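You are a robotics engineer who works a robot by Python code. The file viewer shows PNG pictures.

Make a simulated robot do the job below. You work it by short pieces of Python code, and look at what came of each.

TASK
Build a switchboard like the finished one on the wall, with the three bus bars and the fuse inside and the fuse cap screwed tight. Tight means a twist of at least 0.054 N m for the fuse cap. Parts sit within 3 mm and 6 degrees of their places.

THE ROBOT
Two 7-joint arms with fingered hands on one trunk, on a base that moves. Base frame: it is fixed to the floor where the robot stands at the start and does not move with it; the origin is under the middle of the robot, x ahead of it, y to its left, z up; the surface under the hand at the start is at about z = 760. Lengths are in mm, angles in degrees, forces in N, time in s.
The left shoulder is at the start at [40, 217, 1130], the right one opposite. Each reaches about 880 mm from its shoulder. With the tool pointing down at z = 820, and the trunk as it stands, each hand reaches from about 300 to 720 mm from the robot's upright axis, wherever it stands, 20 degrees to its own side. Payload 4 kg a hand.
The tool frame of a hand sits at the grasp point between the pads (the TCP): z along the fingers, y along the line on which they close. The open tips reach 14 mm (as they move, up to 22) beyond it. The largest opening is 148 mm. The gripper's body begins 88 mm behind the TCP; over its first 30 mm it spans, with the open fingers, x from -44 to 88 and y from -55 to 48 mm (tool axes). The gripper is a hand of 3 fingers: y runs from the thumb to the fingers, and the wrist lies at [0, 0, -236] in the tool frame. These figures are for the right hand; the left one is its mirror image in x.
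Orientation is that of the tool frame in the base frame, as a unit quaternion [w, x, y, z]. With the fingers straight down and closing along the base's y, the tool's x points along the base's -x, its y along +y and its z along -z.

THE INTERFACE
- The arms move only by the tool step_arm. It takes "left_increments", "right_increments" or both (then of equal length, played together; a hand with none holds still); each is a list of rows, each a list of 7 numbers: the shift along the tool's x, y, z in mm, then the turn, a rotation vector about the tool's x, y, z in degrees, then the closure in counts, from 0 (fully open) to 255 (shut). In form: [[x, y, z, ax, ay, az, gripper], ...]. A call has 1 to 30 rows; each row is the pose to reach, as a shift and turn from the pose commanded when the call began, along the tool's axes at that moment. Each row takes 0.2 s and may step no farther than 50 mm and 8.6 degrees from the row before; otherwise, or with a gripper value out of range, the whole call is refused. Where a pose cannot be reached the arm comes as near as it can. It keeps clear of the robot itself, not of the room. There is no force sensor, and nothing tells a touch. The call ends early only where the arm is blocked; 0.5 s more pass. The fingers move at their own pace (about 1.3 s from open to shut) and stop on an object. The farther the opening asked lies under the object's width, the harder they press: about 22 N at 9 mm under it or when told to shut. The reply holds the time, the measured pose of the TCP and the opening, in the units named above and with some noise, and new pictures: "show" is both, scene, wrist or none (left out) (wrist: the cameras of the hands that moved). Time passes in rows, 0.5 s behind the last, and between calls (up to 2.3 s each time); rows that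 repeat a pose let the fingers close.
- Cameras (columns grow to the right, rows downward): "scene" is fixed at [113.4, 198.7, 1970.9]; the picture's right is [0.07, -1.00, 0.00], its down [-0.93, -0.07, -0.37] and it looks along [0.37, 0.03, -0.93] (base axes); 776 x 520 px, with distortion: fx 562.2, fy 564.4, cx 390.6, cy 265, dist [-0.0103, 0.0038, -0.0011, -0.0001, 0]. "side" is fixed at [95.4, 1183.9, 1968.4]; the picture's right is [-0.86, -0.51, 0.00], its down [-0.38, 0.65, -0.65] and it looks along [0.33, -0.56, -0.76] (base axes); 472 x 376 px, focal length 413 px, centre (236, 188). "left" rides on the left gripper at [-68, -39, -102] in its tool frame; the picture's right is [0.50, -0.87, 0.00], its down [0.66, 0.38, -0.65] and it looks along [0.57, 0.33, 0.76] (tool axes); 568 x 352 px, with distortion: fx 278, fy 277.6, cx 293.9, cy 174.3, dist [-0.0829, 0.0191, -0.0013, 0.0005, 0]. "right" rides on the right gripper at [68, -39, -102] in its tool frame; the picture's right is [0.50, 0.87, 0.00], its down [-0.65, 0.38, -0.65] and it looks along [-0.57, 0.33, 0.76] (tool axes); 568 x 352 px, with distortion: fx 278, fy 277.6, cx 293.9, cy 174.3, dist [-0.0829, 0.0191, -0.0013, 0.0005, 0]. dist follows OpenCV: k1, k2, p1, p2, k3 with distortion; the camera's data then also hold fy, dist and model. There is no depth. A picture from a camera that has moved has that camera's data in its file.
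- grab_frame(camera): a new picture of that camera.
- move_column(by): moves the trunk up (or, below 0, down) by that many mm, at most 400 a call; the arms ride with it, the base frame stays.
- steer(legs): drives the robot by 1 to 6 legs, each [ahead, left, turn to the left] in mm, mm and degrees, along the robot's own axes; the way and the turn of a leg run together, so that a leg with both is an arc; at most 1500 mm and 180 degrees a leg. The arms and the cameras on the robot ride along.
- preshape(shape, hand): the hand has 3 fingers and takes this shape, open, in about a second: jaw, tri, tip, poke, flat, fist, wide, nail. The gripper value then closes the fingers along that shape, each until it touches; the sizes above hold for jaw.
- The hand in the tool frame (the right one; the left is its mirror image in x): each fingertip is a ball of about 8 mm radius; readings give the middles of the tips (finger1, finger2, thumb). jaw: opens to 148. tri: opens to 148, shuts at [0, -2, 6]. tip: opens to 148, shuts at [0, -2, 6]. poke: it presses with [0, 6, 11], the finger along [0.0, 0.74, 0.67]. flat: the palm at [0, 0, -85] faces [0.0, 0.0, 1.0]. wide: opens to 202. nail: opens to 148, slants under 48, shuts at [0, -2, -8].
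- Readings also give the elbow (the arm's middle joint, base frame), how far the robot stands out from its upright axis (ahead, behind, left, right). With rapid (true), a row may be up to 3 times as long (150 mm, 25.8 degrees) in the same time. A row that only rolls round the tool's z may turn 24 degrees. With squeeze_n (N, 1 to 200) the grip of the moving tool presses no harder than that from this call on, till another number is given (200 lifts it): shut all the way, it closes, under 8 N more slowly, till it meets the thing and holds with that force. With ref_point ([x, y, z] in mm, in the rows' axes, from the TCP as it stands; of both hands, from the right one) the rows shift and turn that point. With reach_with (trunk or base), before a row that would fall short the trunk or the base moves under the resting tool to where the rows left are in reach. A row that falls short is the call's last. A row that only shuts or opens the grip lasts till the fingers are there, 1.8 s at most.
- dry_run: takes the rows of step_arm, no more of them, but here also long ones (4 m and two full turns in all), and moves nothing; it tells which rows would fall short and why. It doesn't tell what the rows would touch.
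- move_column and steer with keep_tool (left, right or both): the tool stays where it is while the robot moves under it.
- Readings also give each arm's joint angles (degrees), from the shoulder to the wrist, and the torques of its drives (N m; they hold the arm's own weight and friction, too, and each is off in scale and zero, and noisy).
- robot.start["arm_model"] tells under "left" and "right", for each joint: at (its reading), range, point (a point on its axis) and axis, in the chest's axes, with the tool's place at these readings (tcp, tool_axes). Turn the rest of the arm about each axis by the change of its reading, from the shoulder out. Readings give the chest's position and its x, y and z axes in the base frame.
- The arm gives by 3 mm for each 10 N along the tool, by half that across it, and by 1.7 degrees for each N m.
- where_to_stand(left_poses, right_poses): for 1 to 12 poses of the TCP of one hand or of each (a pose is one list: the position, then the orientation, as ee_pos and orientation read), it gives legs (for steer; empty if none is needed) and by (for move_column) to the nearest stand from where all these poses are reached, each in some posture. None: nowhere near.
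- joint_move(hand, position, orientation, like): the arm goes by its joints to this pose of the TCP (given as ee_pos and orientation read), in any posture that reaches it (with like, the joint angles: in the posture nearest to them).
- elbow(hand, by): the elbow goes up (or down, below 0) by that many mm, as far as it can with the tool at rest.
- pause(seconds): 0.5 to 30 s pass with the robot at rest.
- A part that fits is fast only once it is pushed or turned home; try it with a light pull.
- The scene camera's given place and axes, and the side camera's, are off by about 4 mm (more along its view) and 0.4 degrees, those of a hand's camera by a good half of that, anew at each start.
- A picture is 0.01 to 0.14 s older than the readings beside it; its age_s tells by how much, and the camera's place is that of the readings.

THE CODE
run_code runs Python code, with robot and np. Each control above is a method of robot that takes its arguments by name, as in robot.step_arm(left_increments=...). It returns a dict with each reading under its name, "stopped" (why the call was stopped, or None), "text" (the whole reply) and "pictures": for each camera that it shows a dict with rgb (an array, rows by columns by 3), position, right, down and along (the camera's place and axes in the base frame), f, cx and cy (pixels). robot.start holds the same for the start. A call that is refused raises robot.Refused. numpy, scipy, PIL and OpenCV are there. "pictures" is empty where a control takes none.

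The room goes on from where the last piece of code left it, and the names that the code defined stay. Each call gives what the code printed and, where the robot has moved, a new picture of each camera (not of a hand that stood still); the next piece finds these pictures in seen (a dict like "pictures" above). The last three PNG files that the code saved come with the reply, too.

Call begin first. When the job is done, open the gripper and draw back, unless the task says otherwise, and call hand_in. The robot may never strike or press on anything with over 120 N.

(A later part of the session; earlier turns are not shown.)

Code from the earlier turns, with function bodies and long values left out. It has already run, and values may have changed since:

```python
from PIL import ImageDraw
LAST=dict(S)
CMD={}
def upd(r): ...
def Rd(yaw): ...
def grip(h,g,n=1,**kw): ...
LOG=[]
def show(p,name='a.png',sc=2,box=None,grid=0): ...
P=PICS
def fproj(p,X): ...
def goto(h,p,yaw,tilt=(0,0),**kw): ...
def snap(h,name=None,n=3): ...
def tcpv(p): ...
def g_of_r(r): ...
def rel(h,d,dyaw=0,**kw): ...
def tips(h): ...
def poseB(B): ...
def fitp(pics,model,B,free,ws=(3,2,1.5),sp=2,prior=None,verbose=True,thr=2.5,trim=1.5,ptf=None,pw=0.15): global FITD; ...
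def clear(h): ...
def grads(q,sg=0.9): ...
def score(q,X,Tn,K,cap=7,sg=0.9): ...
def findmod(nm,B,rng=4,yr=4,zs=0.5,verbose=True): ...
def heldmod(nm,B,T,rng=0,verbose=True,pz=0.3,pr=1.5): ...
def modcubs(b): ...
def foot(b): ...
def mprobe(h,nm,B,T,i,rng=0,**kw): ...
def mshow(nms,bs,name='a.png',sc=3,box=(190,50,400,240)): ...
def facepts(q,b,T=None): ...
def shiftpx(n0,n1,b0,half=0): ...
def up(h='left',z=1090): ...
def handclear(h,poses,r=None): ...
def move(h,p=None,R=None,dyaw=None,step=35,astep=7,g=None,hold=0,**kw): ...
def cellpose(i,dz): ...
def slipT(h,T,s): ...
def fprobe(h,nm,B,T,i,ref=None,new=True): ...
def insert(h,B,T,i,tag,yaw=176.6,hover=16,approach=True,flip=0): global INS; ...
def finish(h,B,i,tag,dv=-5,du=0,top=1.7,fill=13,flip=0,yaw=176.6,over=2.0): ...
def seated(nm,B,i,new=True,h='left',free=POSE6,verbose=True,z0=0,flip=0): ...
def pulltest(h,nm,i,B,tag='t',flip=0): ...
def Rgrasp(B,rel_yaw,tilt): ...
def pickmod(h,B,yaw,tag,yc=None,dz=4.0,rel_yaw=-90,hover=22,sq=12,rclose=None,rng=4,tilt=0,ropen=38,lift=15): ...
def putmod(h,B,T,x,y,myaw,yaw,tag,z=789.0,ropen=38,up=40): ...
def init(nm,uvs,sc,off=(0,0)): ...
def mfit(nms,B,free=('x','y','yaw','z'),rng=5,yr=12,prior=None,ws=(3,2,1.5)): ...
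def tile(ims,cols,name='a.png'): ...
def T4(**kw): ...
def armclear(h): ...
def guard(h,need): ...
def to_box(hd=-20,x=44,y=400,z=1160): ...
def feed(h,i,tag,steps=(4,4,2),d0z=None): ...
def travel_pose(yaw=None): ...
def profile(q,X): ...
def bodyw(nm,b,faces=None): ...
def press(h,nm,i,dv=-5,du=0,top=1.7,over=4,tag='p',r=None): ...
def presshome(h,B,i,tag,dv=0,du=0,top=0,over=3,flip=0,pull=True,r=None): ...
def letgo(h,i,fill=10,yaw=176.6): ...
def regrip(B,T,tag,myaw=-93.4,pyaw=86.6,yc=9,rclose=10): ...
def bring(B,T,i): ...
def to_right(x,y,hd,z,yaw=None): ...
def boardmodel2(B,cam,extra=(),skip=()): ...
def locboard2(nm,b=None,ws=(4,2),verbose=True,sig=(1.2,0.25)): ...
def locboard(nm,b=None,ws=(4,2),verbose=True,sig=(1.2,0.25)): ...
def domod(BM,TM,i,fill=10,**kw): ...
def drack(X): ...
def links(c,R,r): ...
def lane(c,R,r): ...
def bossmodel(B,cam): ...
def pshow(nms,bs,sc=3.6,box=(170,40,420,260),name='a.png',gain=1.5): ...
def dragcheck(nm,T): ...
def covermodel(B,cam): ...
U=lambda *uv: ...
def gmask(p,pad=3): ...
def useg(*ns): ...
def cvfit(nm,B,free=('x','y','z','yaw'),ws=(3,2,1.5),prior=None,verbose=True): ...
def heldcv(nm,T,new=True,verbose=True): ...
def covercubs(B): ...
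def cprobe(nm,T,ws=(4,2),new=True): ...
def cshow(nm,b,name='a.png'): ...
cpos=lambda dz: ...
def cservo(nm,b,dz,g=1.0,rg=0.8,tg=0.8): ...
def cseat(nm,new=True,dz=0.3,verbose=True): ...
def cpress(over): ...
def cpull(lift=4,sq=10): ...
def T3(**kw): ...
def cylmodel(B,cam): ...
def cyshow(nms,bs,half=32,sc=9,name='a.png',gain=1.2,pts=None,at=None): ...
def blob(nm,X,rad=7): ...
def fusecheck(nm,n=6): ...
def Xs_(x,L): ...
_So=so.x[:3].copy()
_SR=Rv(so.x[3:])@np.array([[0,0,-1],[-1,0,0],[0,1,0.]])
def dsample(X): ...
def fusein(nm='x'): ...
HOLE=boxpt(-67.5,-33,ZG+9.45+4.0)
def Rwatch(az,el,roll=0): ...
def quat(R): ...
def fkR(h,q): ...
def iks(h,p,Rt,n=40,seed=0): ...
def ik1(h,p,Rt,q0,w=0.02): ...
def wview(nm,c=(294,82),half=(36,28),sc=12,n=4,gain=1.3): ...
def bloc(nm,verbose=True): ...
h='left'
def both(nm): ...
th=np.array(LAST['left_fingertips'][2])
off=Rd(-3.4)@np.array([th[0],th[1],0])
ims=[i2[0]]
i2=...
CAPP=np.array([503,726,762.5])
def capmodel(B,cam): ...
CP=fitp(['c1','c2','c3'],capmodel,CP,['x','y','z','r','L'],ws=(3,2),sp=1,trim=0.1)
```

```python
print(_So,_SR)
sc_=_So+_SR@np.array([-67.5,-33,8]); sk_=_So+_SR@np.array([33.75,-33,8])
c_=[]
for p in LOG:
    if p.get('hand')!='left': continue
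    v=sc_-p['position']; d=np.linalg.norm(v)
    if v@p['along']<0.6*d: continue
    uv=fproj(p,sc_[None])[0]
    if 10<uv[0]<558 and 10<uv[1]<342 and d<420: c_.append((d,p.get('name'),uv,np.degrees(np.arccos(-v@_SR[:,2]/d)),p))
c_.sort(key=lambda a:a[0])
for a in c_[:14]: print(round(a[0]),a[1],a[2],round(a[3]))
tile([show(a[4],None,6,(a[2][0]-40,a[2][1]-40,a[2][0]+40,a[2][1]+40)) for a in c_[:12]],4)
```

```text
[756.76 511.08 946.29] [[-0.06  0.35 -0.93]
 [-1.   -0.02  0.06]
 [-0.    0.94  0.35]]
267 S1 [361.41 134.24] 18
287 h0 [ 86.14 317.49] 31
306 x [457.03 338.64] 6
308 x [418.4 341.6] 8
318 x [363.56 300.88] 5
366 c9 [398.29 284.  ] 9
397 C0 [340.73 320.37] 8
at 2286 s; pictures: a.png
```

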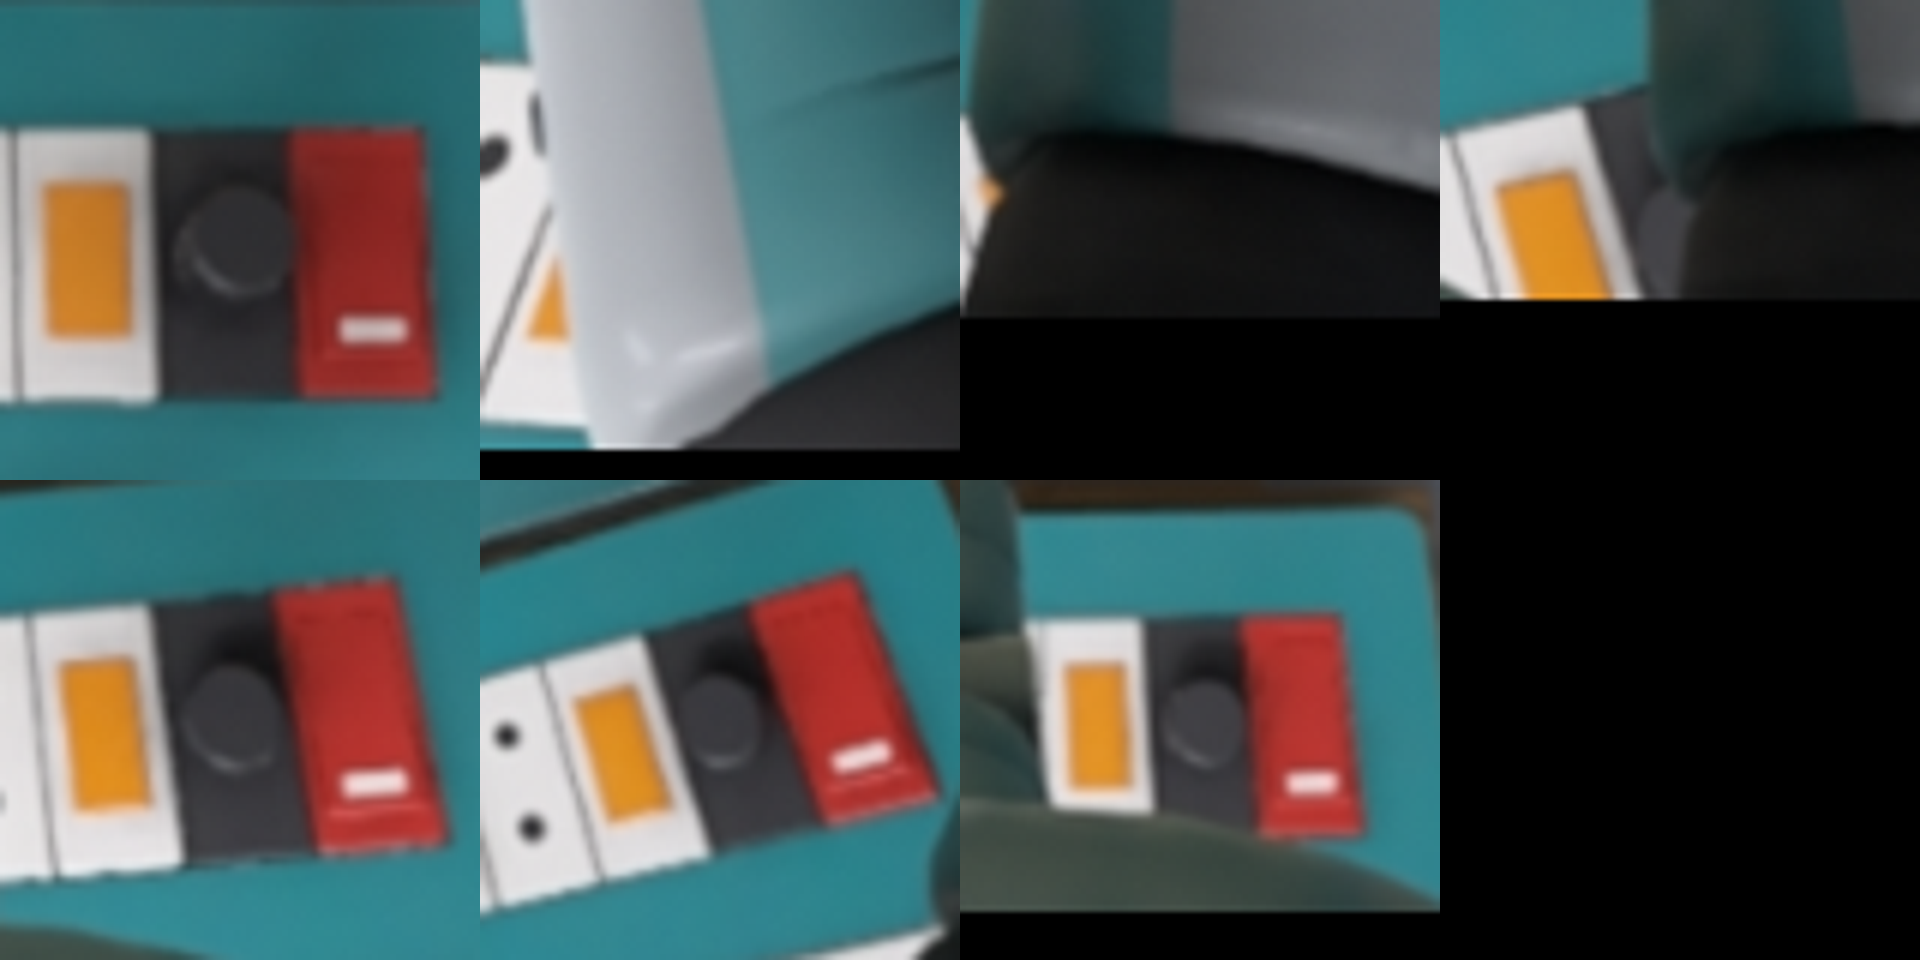

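```python
snap('right','w11',n=4)
for nm in ('w8','w10','w11'):
    a=P[nm]['rgb'].astype(float); print(nm,np.round(a[68:88,293:297].mean((1,2))).astype(int).tolist())
    print('   row',np.round(a[79:81,287:303].mean((0,2))).astype(int).tolist())
tile([show(P[nm],None,18,(279,62,311,92)).rotate(180) for nm in ('w8','w10','w11')],3)
```

```text
w8 [63, 41, 34, 37, 37, 54, 90, 119, 115, 99, 98, 97, 100, 135, 174, 134, 94, 88, 89, 90]
   row [110, 110, 110, 110, 110, 110, 106, 105, 97, 85, 81, 115, 147, 149, 152, 153]
w10 [68, 44, 40, 41, 42, 61, 101, 133, 129, 111, 109, 110, 113, 148, 190, 148, 101, 93, 95, 95]
   row [116, 116, 114, 115, 120, 120, 120, 118, 109, 98, 98, 126, 147, 152, 160, 164]
w11 [65, 42, 36, 37, 38, 55, 94, 124, 117, 100, 98, 100, 103, 136, 177, 140, 93, 85, 87, 87]
   row [139, 139, 138, 139, 136, 115, 108, 107, 99, 90, 102, 149, 178, 180, 184, 190]
at 2286 s; pictures: scene, side, a.png
```

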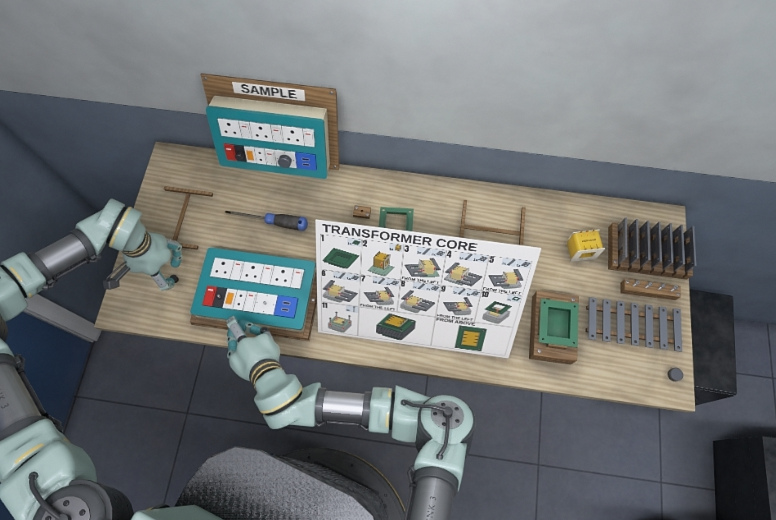

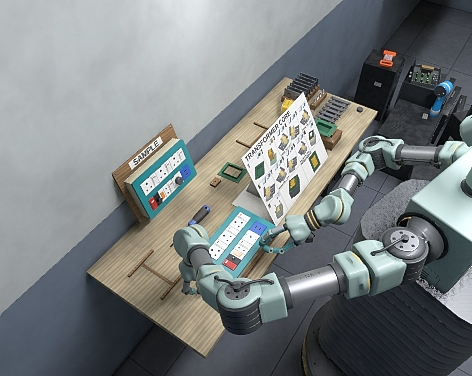

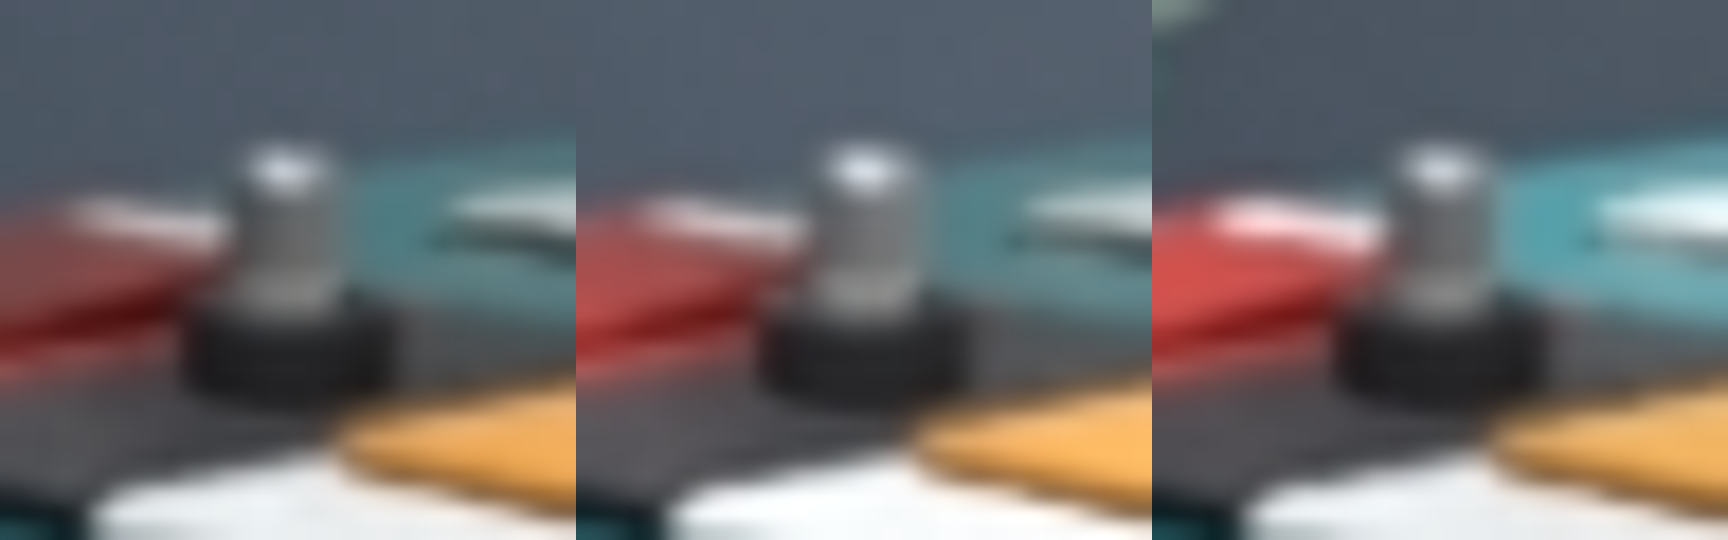

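```python
rel(h,[0,0,70]); goto(h,HOLE+[0,10,70],-3.4); grip(h,250,n=2,squeeze_n=200)
goto(h,HOLE+[-0.2,10.2,27],-3.4,step=10,hold=1); c,i2=both('l9'); ims=[i2[0]]
off=c-CMD[h][0]
move(h,HOLE+[-0.4,10.6,20.9-4.3]-off,step=1.2,hold=1); c,i2=both('l9'); ims.append(i2[0]); tips(h)
rel(h,[0,0,30],step=6); ims.append(wview('w12')); tile(ims,3)
for nm in ('w10','w12'):
    a=P[nm]['rgb'].astype(float); print(nm,np.round(a[68:88,293:297].mean((1,2))).astype(int).tolist())
```

```text
l9 tcp-HOLE [-0.91 12.7  24.72] tilt [-0.72  0.1 ] sd [0.07 0.09 0.16] cmd-HOLE [-0.2 10.2 27. ]
l9 tcp-HOLE [-0.14  8.73 20.64] tilt [-0.47 -0.11] sd [0.06 0.08 0.17] cmd-HOLE [ 0.31  8.1  18.88]
  w 3.7 tips [[-8.5, 4.2, 6.4], [7.9, 4.5, 5.6], [0.6, -9.6, 4.8]] r [9.48 9.09 9.62] tcp-cmd [0.92 2.62 2.59]
w10 [68, 44, 40, 41, 42, 61, 101, 133, 129, 111, 109, 110, 113, 148, 190, 148, 101, 93, 95, 95]
w12 [65, 40, 37, 39, 40, 58, 98, 132, 124, 103, 100, 101, 105, 143, 184, 142, 96, 89, 91, 91]
at 2303 s; pictures: scene, left, side, a.png
```

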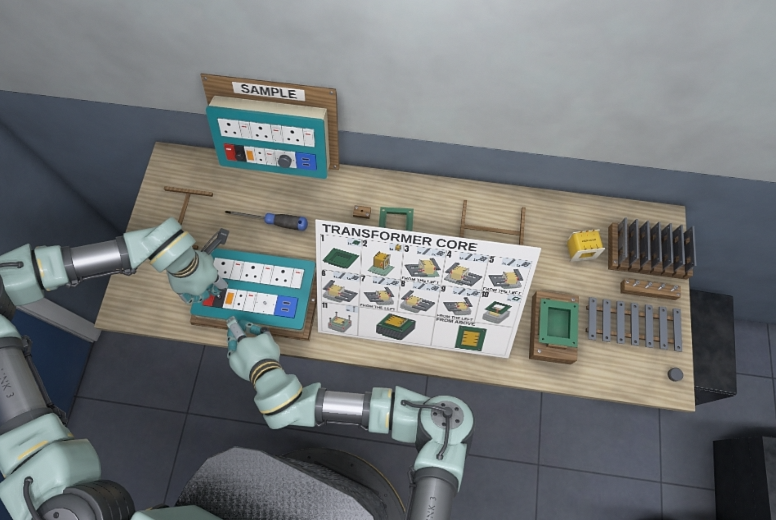

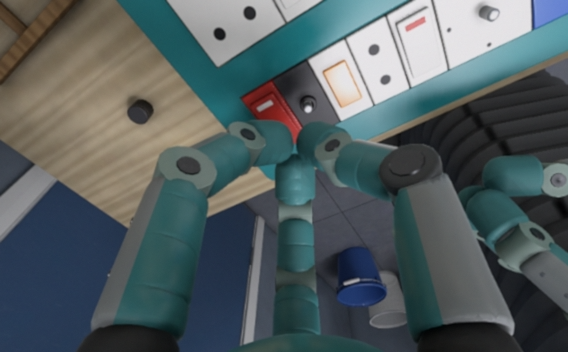

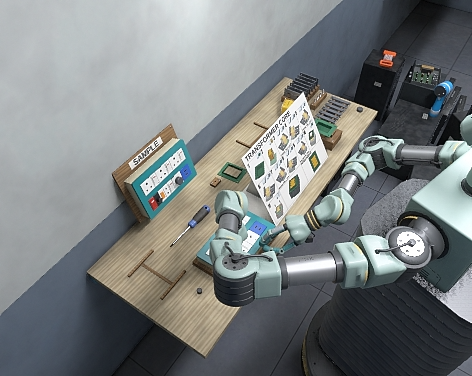

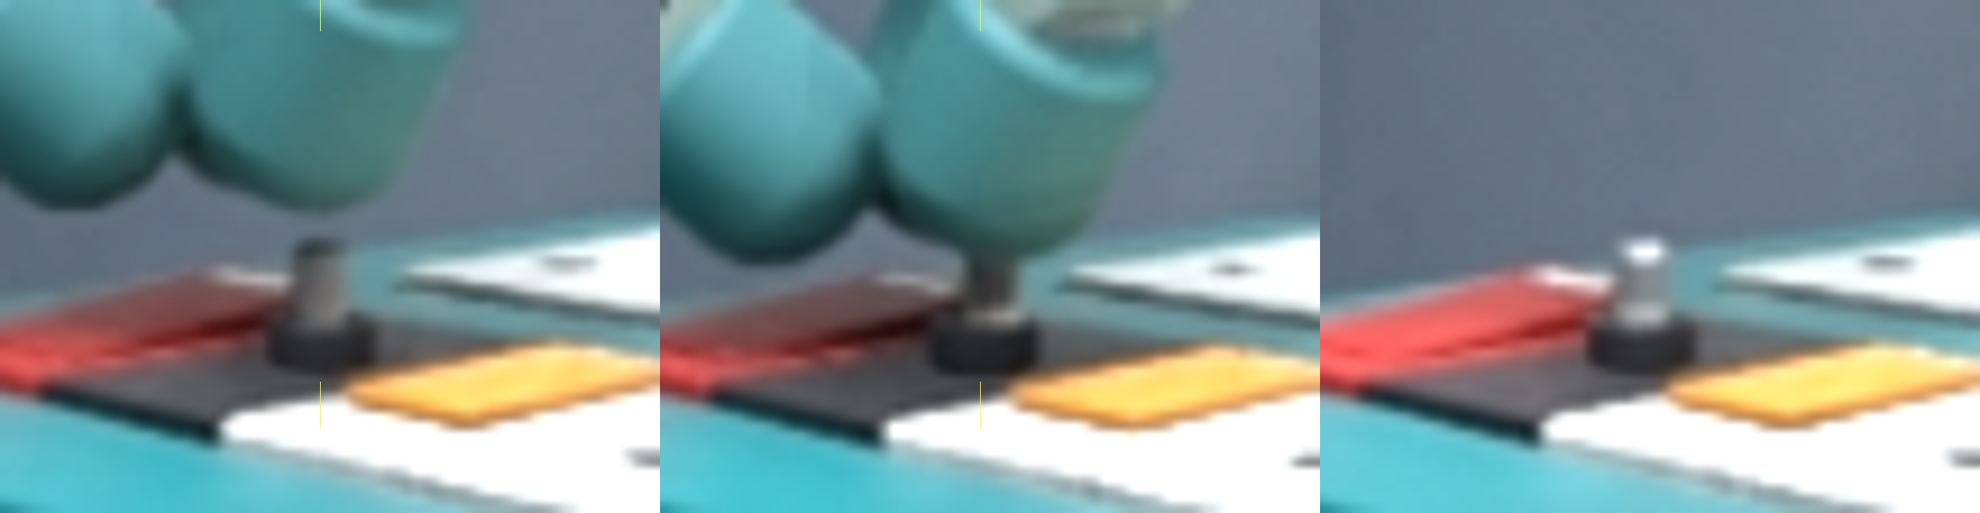

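```python
rel(h,[0,0,35]); grip(h,g_of_r(23),n=1)
CAPP=np.array([502.5,724.8,760.5])
goto(h,CAPP+[0,0,140],60); goto(h,CAPP+[0,0,70],180)
def tq(n=8):
    v=[]
    for i in range(n):
        r=upd(robot.pause(seconds=0.5)); v.append(r['left_joint torques'][6])
    return np.round(v,2).tolist(),round(float(np.mean(v)),3)
print('after +',tq()); rel(h,[0,0,0],dyaw=-14); print('after -',tq()); rel(h,[0,0,0],dyaw=14); print('after +',tq())
goto(h,CAPP+[0,0,32],180,step=15,hold=1); snap(h,'c4'); tips(h)
C4=fitp(['c4'],capmodel,dict(CP,z=773),['x','y','z'],ws=(3,2),sp=1,trim=0.1)
cyshow(['c4'],[C4],half=50,sc=8); print(tcpv('c4')[0])
```

```text
after + ([0.03, -0.07, -0.01, 0.04, 0.05, -0.01, 0.01, -0.01], 0.004)
after - ([0.04, 0.02, 0.03, 0.05, -0.07, 0.02, 0.02, 0.0], 0.014)
after + ([0.03, 0.05, -0.02, 0.01, 0.03, 0.0, 0.01, -0.01], 0.013)
  w 29.9 tips [[-20.6, 11.4, 6.3], [19.0, 10.8, 6.3], [0.3, -22.9, 6.2]] r [23.54 21.85 22.9 ] tcp-cmd [ 1.9  0.8 -0.3]
fit n [96] med [0.15] x=502.11(0.22) y=725.04(0.14) z=773.56(0.42)
[503.91 724.97 791.66]
at 2327 s; pictures: scene, left, side, a.png
```

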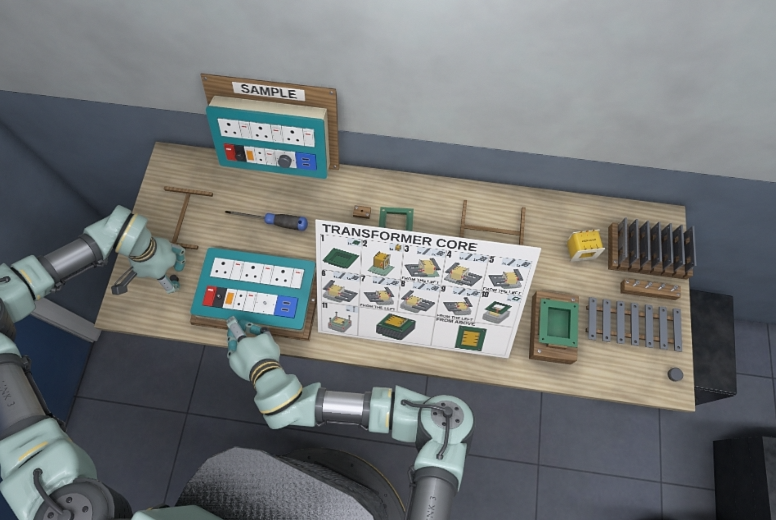

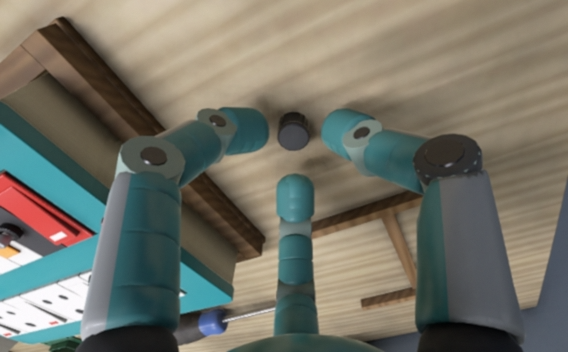

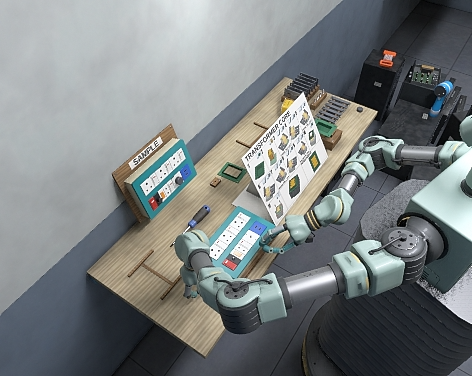

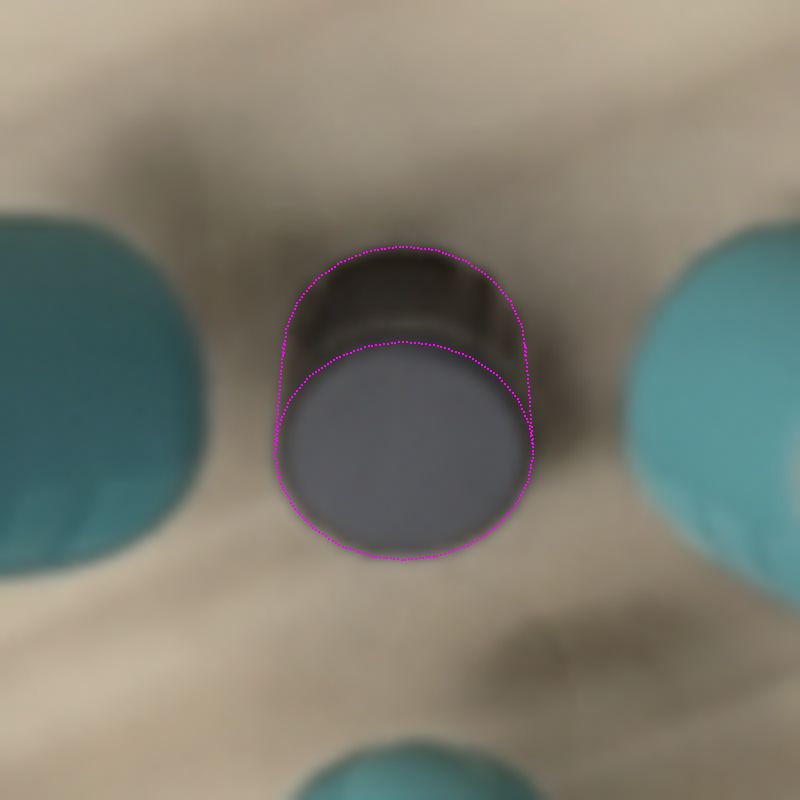

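```python
def capfit(nm,b0,free=('x','y','z'),pz=0.5):
    return fitp([nm],capmodel,b0,list(free),ws=(3,2,1.5),sp=1,trim=0.1,prior=dict(z=pz,rx=3,ry=3),verbose=False)
off=tcpv('c4')[0]-CMD[h][0]; tgt=np.array([502.25,725.0,777.2])
move(h,tgt+[0,0,3]-off,step=4,hold=1); grip(h,g_of_r(20.5),n=1)
for i in range(3):
    snap(h,'c5'); C5=capfit('c5',dict(C4,z=773.3)); e=tcpv('c5')[0]-np.array([C5['x'],C5['y'],C5['z']+3.9]); print('tcp-cap',e,C5['_med'],C5['z'])
    if np.abs(e).max()<0.5: break
    if i<2: rel(h,-e*[0.8,0.8,0.9],step=2,hold=1)
cyshow(['c5'],[C5],half=50,sc=8); tips(h)
```

```text
tcp-cap [ 0.94 -0.44  2.52] 0.21625322502902167 773.0615582332155
tcp-cap [-0.53  0.45  0.46] 0.24933014344393478 773.1777980013449
tcp-cap [-0.12 -0.02 -0.53] 0.256061291377491 772.8809559174712
  w 24.5 tips [[-17.6, 9.0, 5.5], [18.1, 10.4, 5.7], [1.0, -20.5, 5.8]] r [19.77 20.88 20.52] tcp-cmd [ 0.99  0.67 -1.55]
at 2332 s; pictures: scene, left, side, a.png
```

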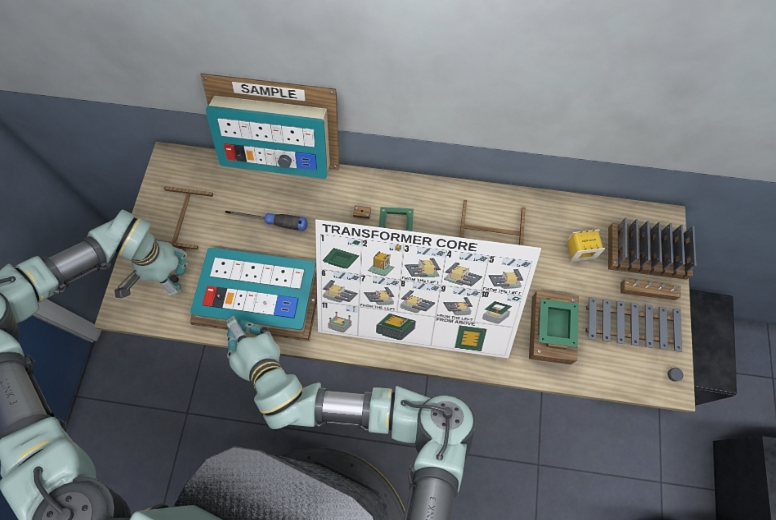

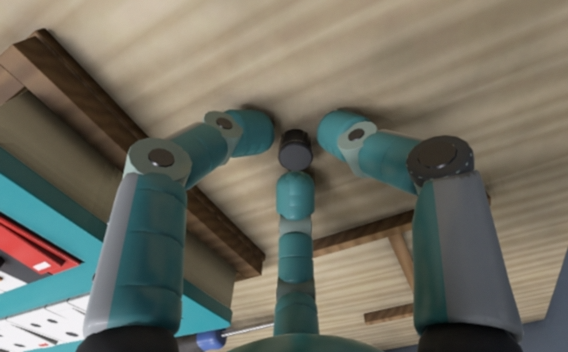

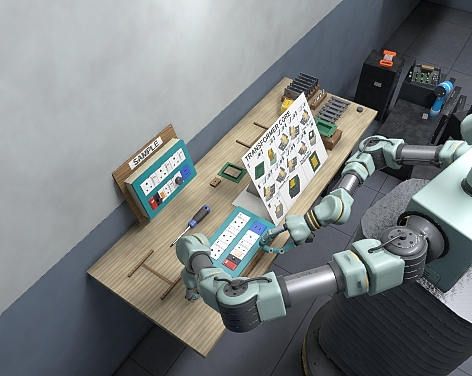

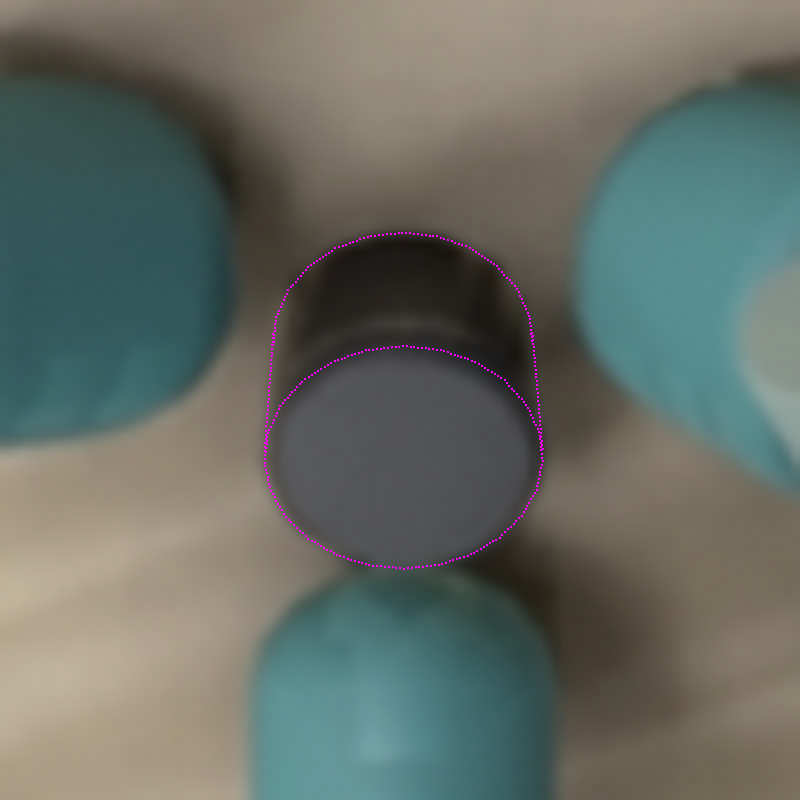

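```python
grip(h,255,n=4,squeeze_n=6); tips(h)
snap(h,'c6'); 
rel(h,[0,0,10],step=3,hold=1); snap(h,'c7'); tips(h)
def inhand_cap(nm,b0=None):
    c,R=tcpv(nm); b=dict(CP,x=c[0],y=c[1],z=c[2]-3.4,rx=0,ry=0) if b0 is None else b0
    b=fitp([nm],capmodel,b,['x','y','z','rx','ry'],ws=(3,2,1.5),sp=1,trim=0.1,prior=dict(z=1,rx=4,ry=4),verbose=False)
    o,Rb=poseB(b); print(nm,'cap top in tool',(o-c)@R,'axis',Rb[:,2]@R*57.3,'med %.2f n %d'%(b['_med'],b['_n'])); return b
C6=inhand_cap('c6'); C7=inhand_cap('c7'); cyshow(['c6','c7'],[C6,C7],half=40,sc=10)
```

```text
w 13.2 tips [[-11.9, 7.2, 7.1], [12.5, 8.2, 5.0], [-0.1, -12.6, 5.3]] r [13.91 14.95 12.6 ] tcp-cmd [ 0.99  0.57 -1.55]
  w 12.7 tips [[-13.4, 7.3, 6.5], [11.7, 8.7, 4.4], [-0.8, -12.9, 6.6]] r [15.26 14.58 12.92] tcp-cmd [ 1.39  0.57 -1.25]
c6 cap top in tool [0.82 0.91 4.53] axis [ -0.99  -7.34 -56.82] med 0.13 n 20
c7 cap top in tool [-0.2   1.17  1.99] axis [  2.94   1.7  -57.2 ] med 0.07 n 22
at 2336 s; pictures: scene, left, side, a.png
```

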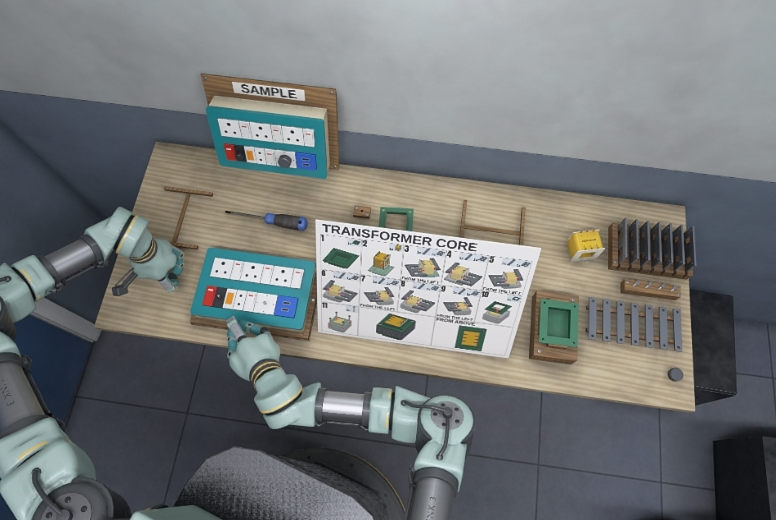

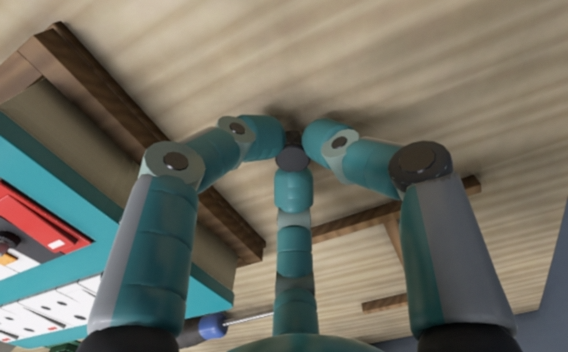

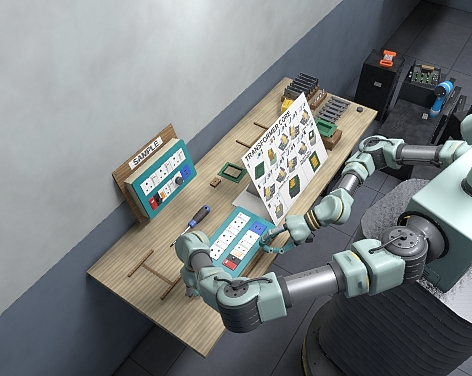

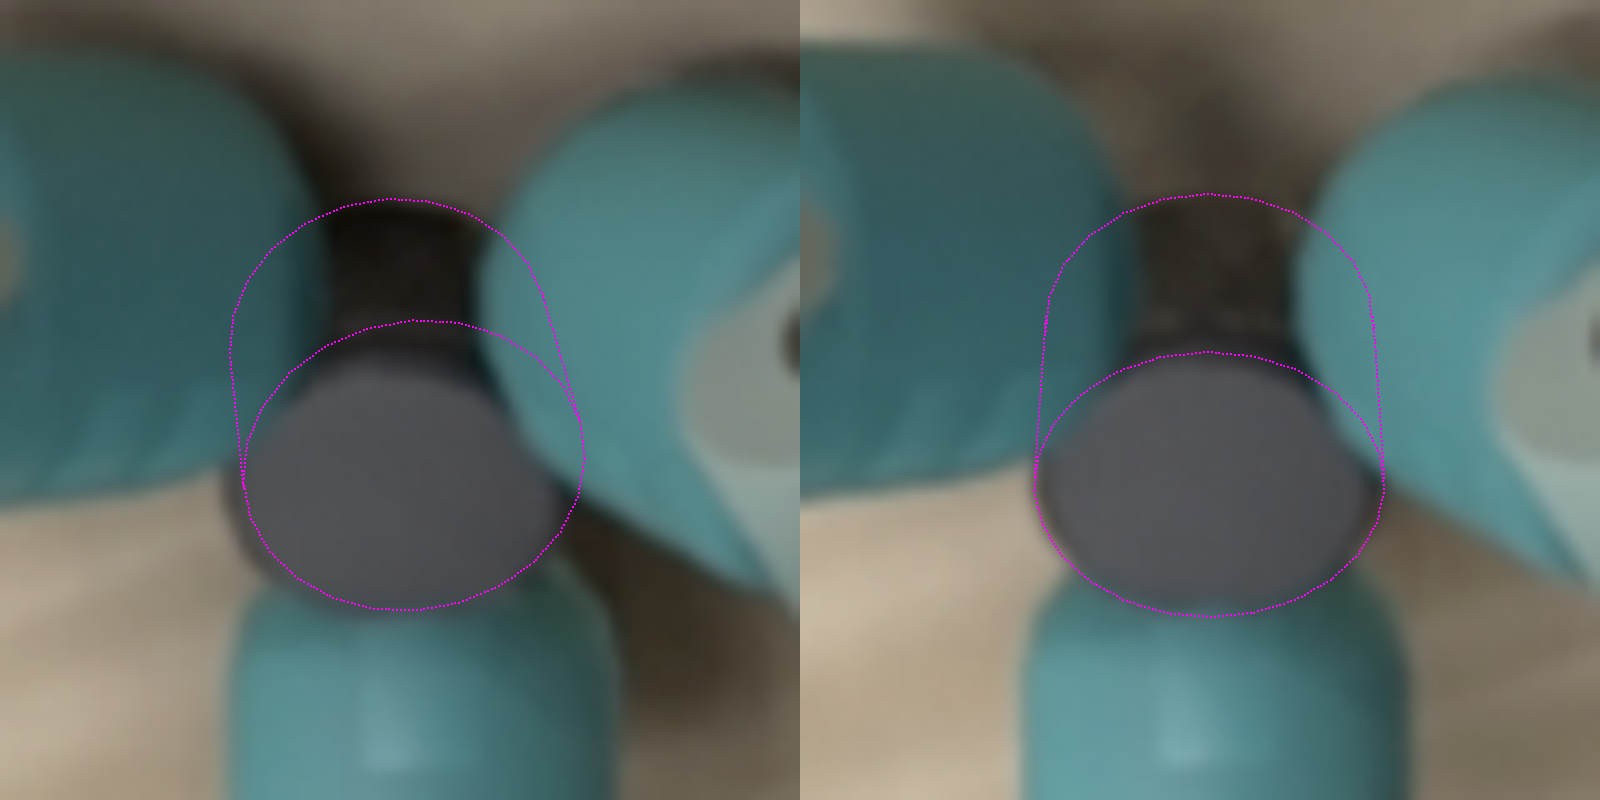

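```python
rel(h,[0,0,95],step=20); goto(h,HOLE+[0,0,62],180,step=25); goto(h,HOLE+[0,0,32],200,step=8,hold=1)
ims=[]
def look2(nm):
    snap('left',nm,n=2); c,R=bloc(nm); im=wview('w'+nm,c=(294,84))
    d=ImageDraw.Draw(im); d.line([(421,0),(421,40)],fill='yellow'); d.line([(421,530),(421,590)],fill='yellow')
    return c,im
for nm,yaw in (('m1',192),('m2',132),('m3',102),('m4',72)):
    goto(h,HOLE+[0,0,32],yaw,hold=1); c,im=look2(nm); ims.append(im)
tile(ims,2); clear(h)
```

```text
m1 tcp-HOLE [ 1.51  3.4  29.04] tilt [-0.58 -0.8 ] sd [0.12 0.57 0.48] cmd-HOLE [ 0.  0. 32.]
m2 tcp-HOLE [ 0.44  0.73 29.59] tilt [-0.2  -0.65] sd [0.08 0.18 0.22] cmd-HOLE [ 0.  0. 32.]
m3 tcp-HOLE [-0.92  0.42 29.23] tilt [ 0.88 -0.45] sd [0.1  0.13 0.16] cmd-HOLE [ 0.  0. 32.]
m4 tcp-HOLE [ 0.13  1.44 30.28] tilt [-0.41  0.24] sd [0.08 0.11 0.14] cmd-HOLE [ 0.  0. 32.]
   clearance: card 175 (palm), wall 315 (cam), sample 212 (cam) q [95.1, 63.1, -114.7, 107.1, -117.7, 83.1, 22.2]
at 2352 s; pictures: scene, left, side, a.png
```

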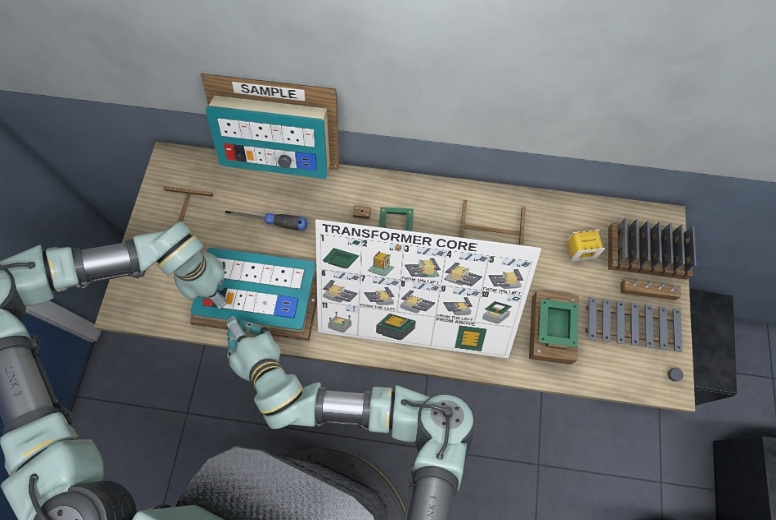

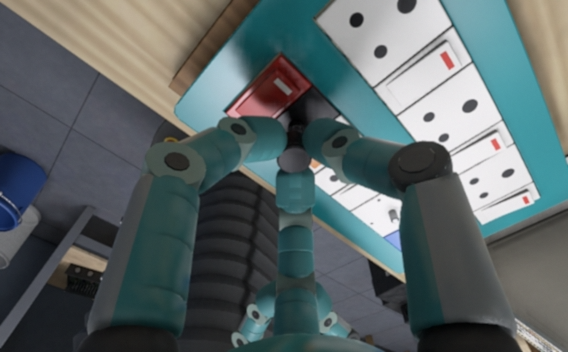

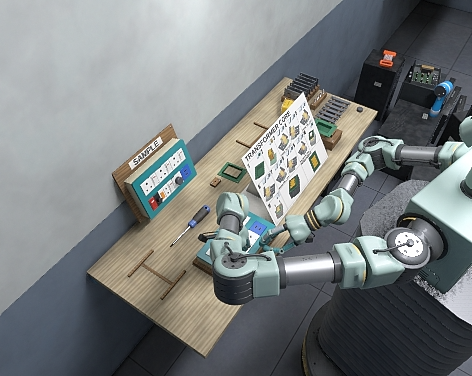

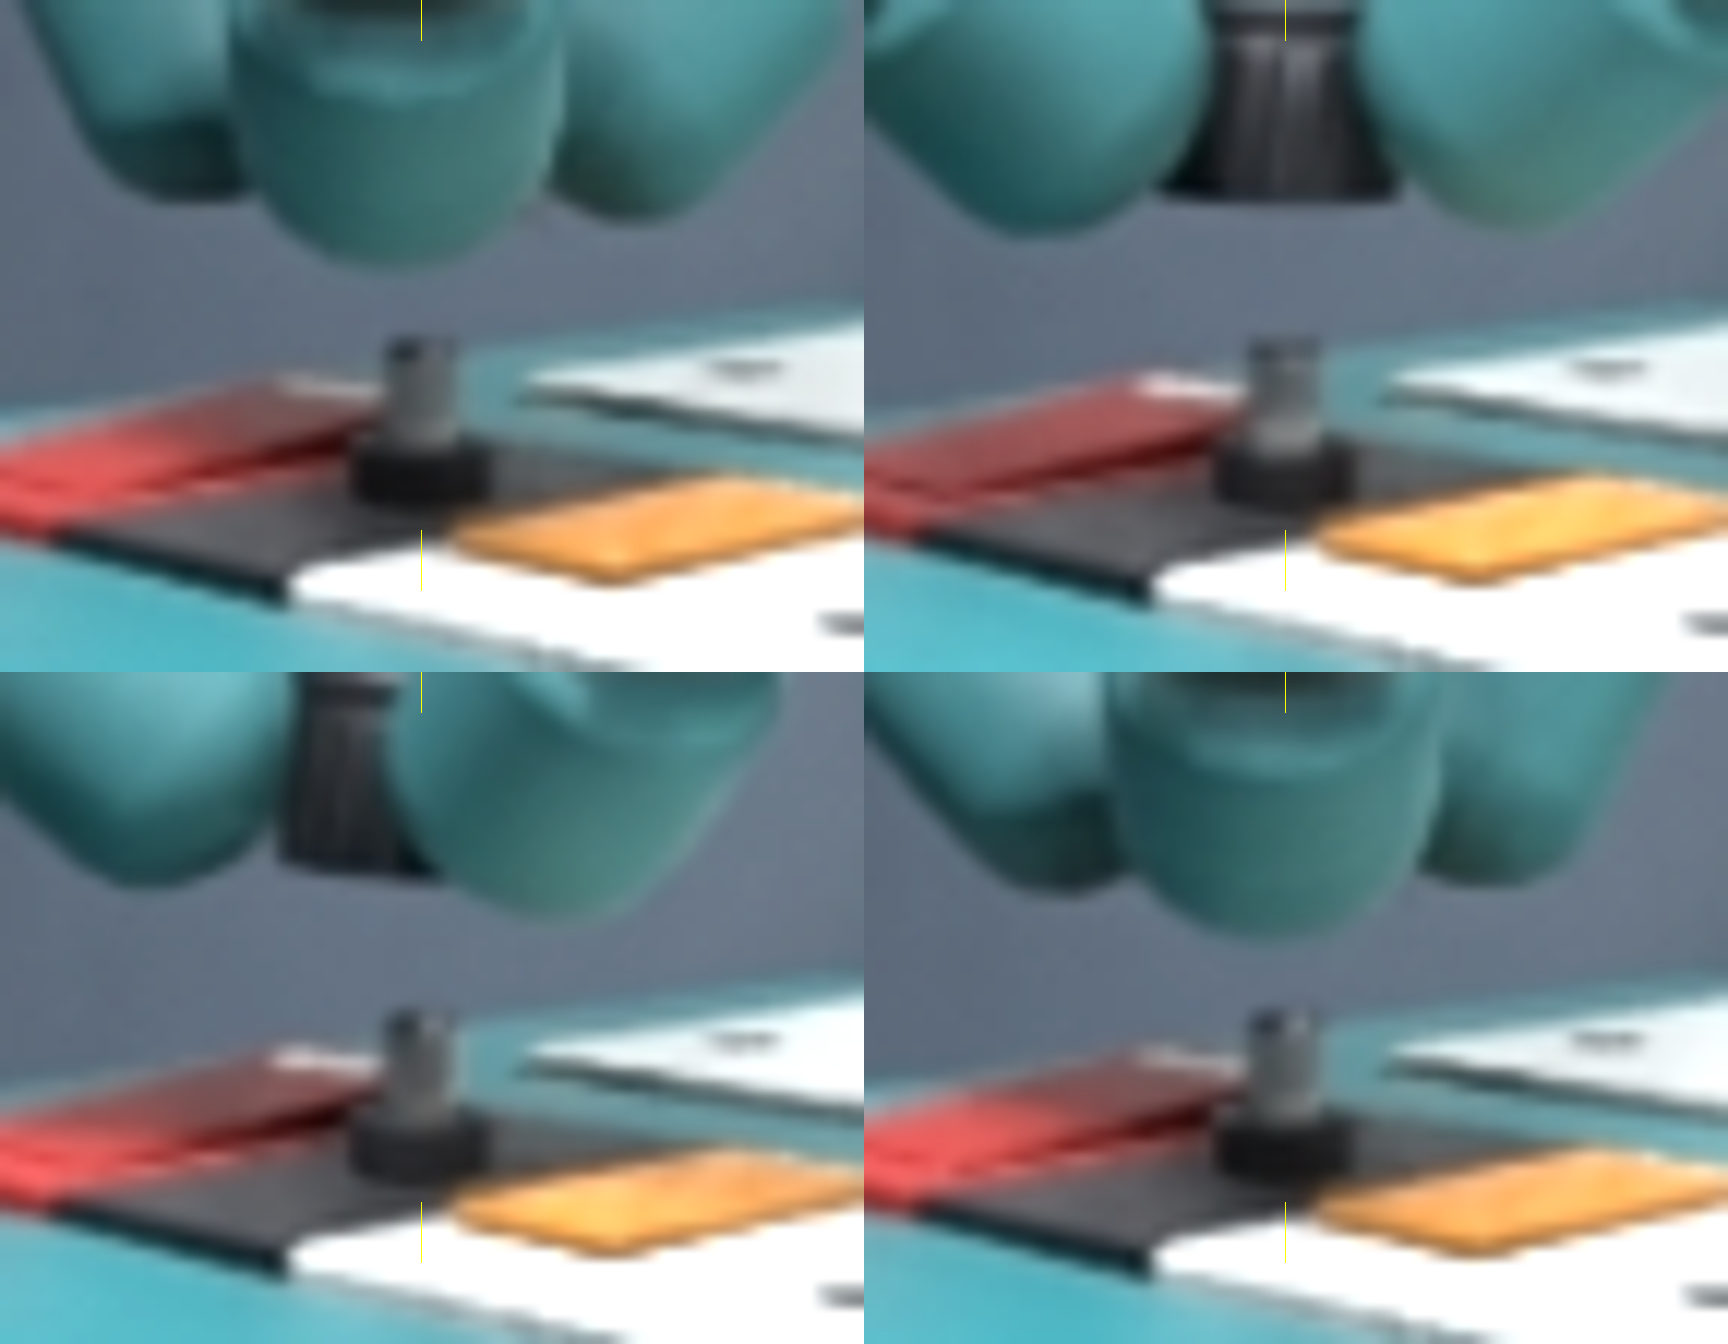

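```python
ims=[]
for nm,yaw in (('m5',42),('m6',12),('m7',-18),('m8',102)):
    goto(h,HOLE+[0,0,30],yaw,hold=1); c,im=look2(nm); ims.append(im); print('  left comp %.2f'%((c-HOLE)[:2]@[-0.669,0.743]))
tile(ims,2)
```

```text
m5 tcp-HOLE [-0.83  1.02 26.33] tilt [ 0.15 -0.34] sd [0.09 0.11 0.19] cmd-HOLE [ 0.  0. 30.]
  left comp 1.32
m6 tcp-HOLE [-0.53  1.39 27.  ] tilt [-1.12 -0.16] sd [0.07 0.11 0.19] cmd-HOLE [ 0.  0. 30.]
  left comp 1.39
m7 tcp-HOLE [ 0.29 -0.01 28.7 ] tilt [-0.48 -0.25] sd [0.08 0.1  0.12] cmd-HOLE [ 0.  0. 30.]
  left comp -0.20
m8 tcp-HOLE [-1.81  0.72 27.01] tilt [ 0.97 -0.22] sd [0.09 0.12 0.18] cmd-HOLE [ 0.  0. 30.]
  left comp 1.74
at 2365 s; pictures: scene, left, side, a.png
```

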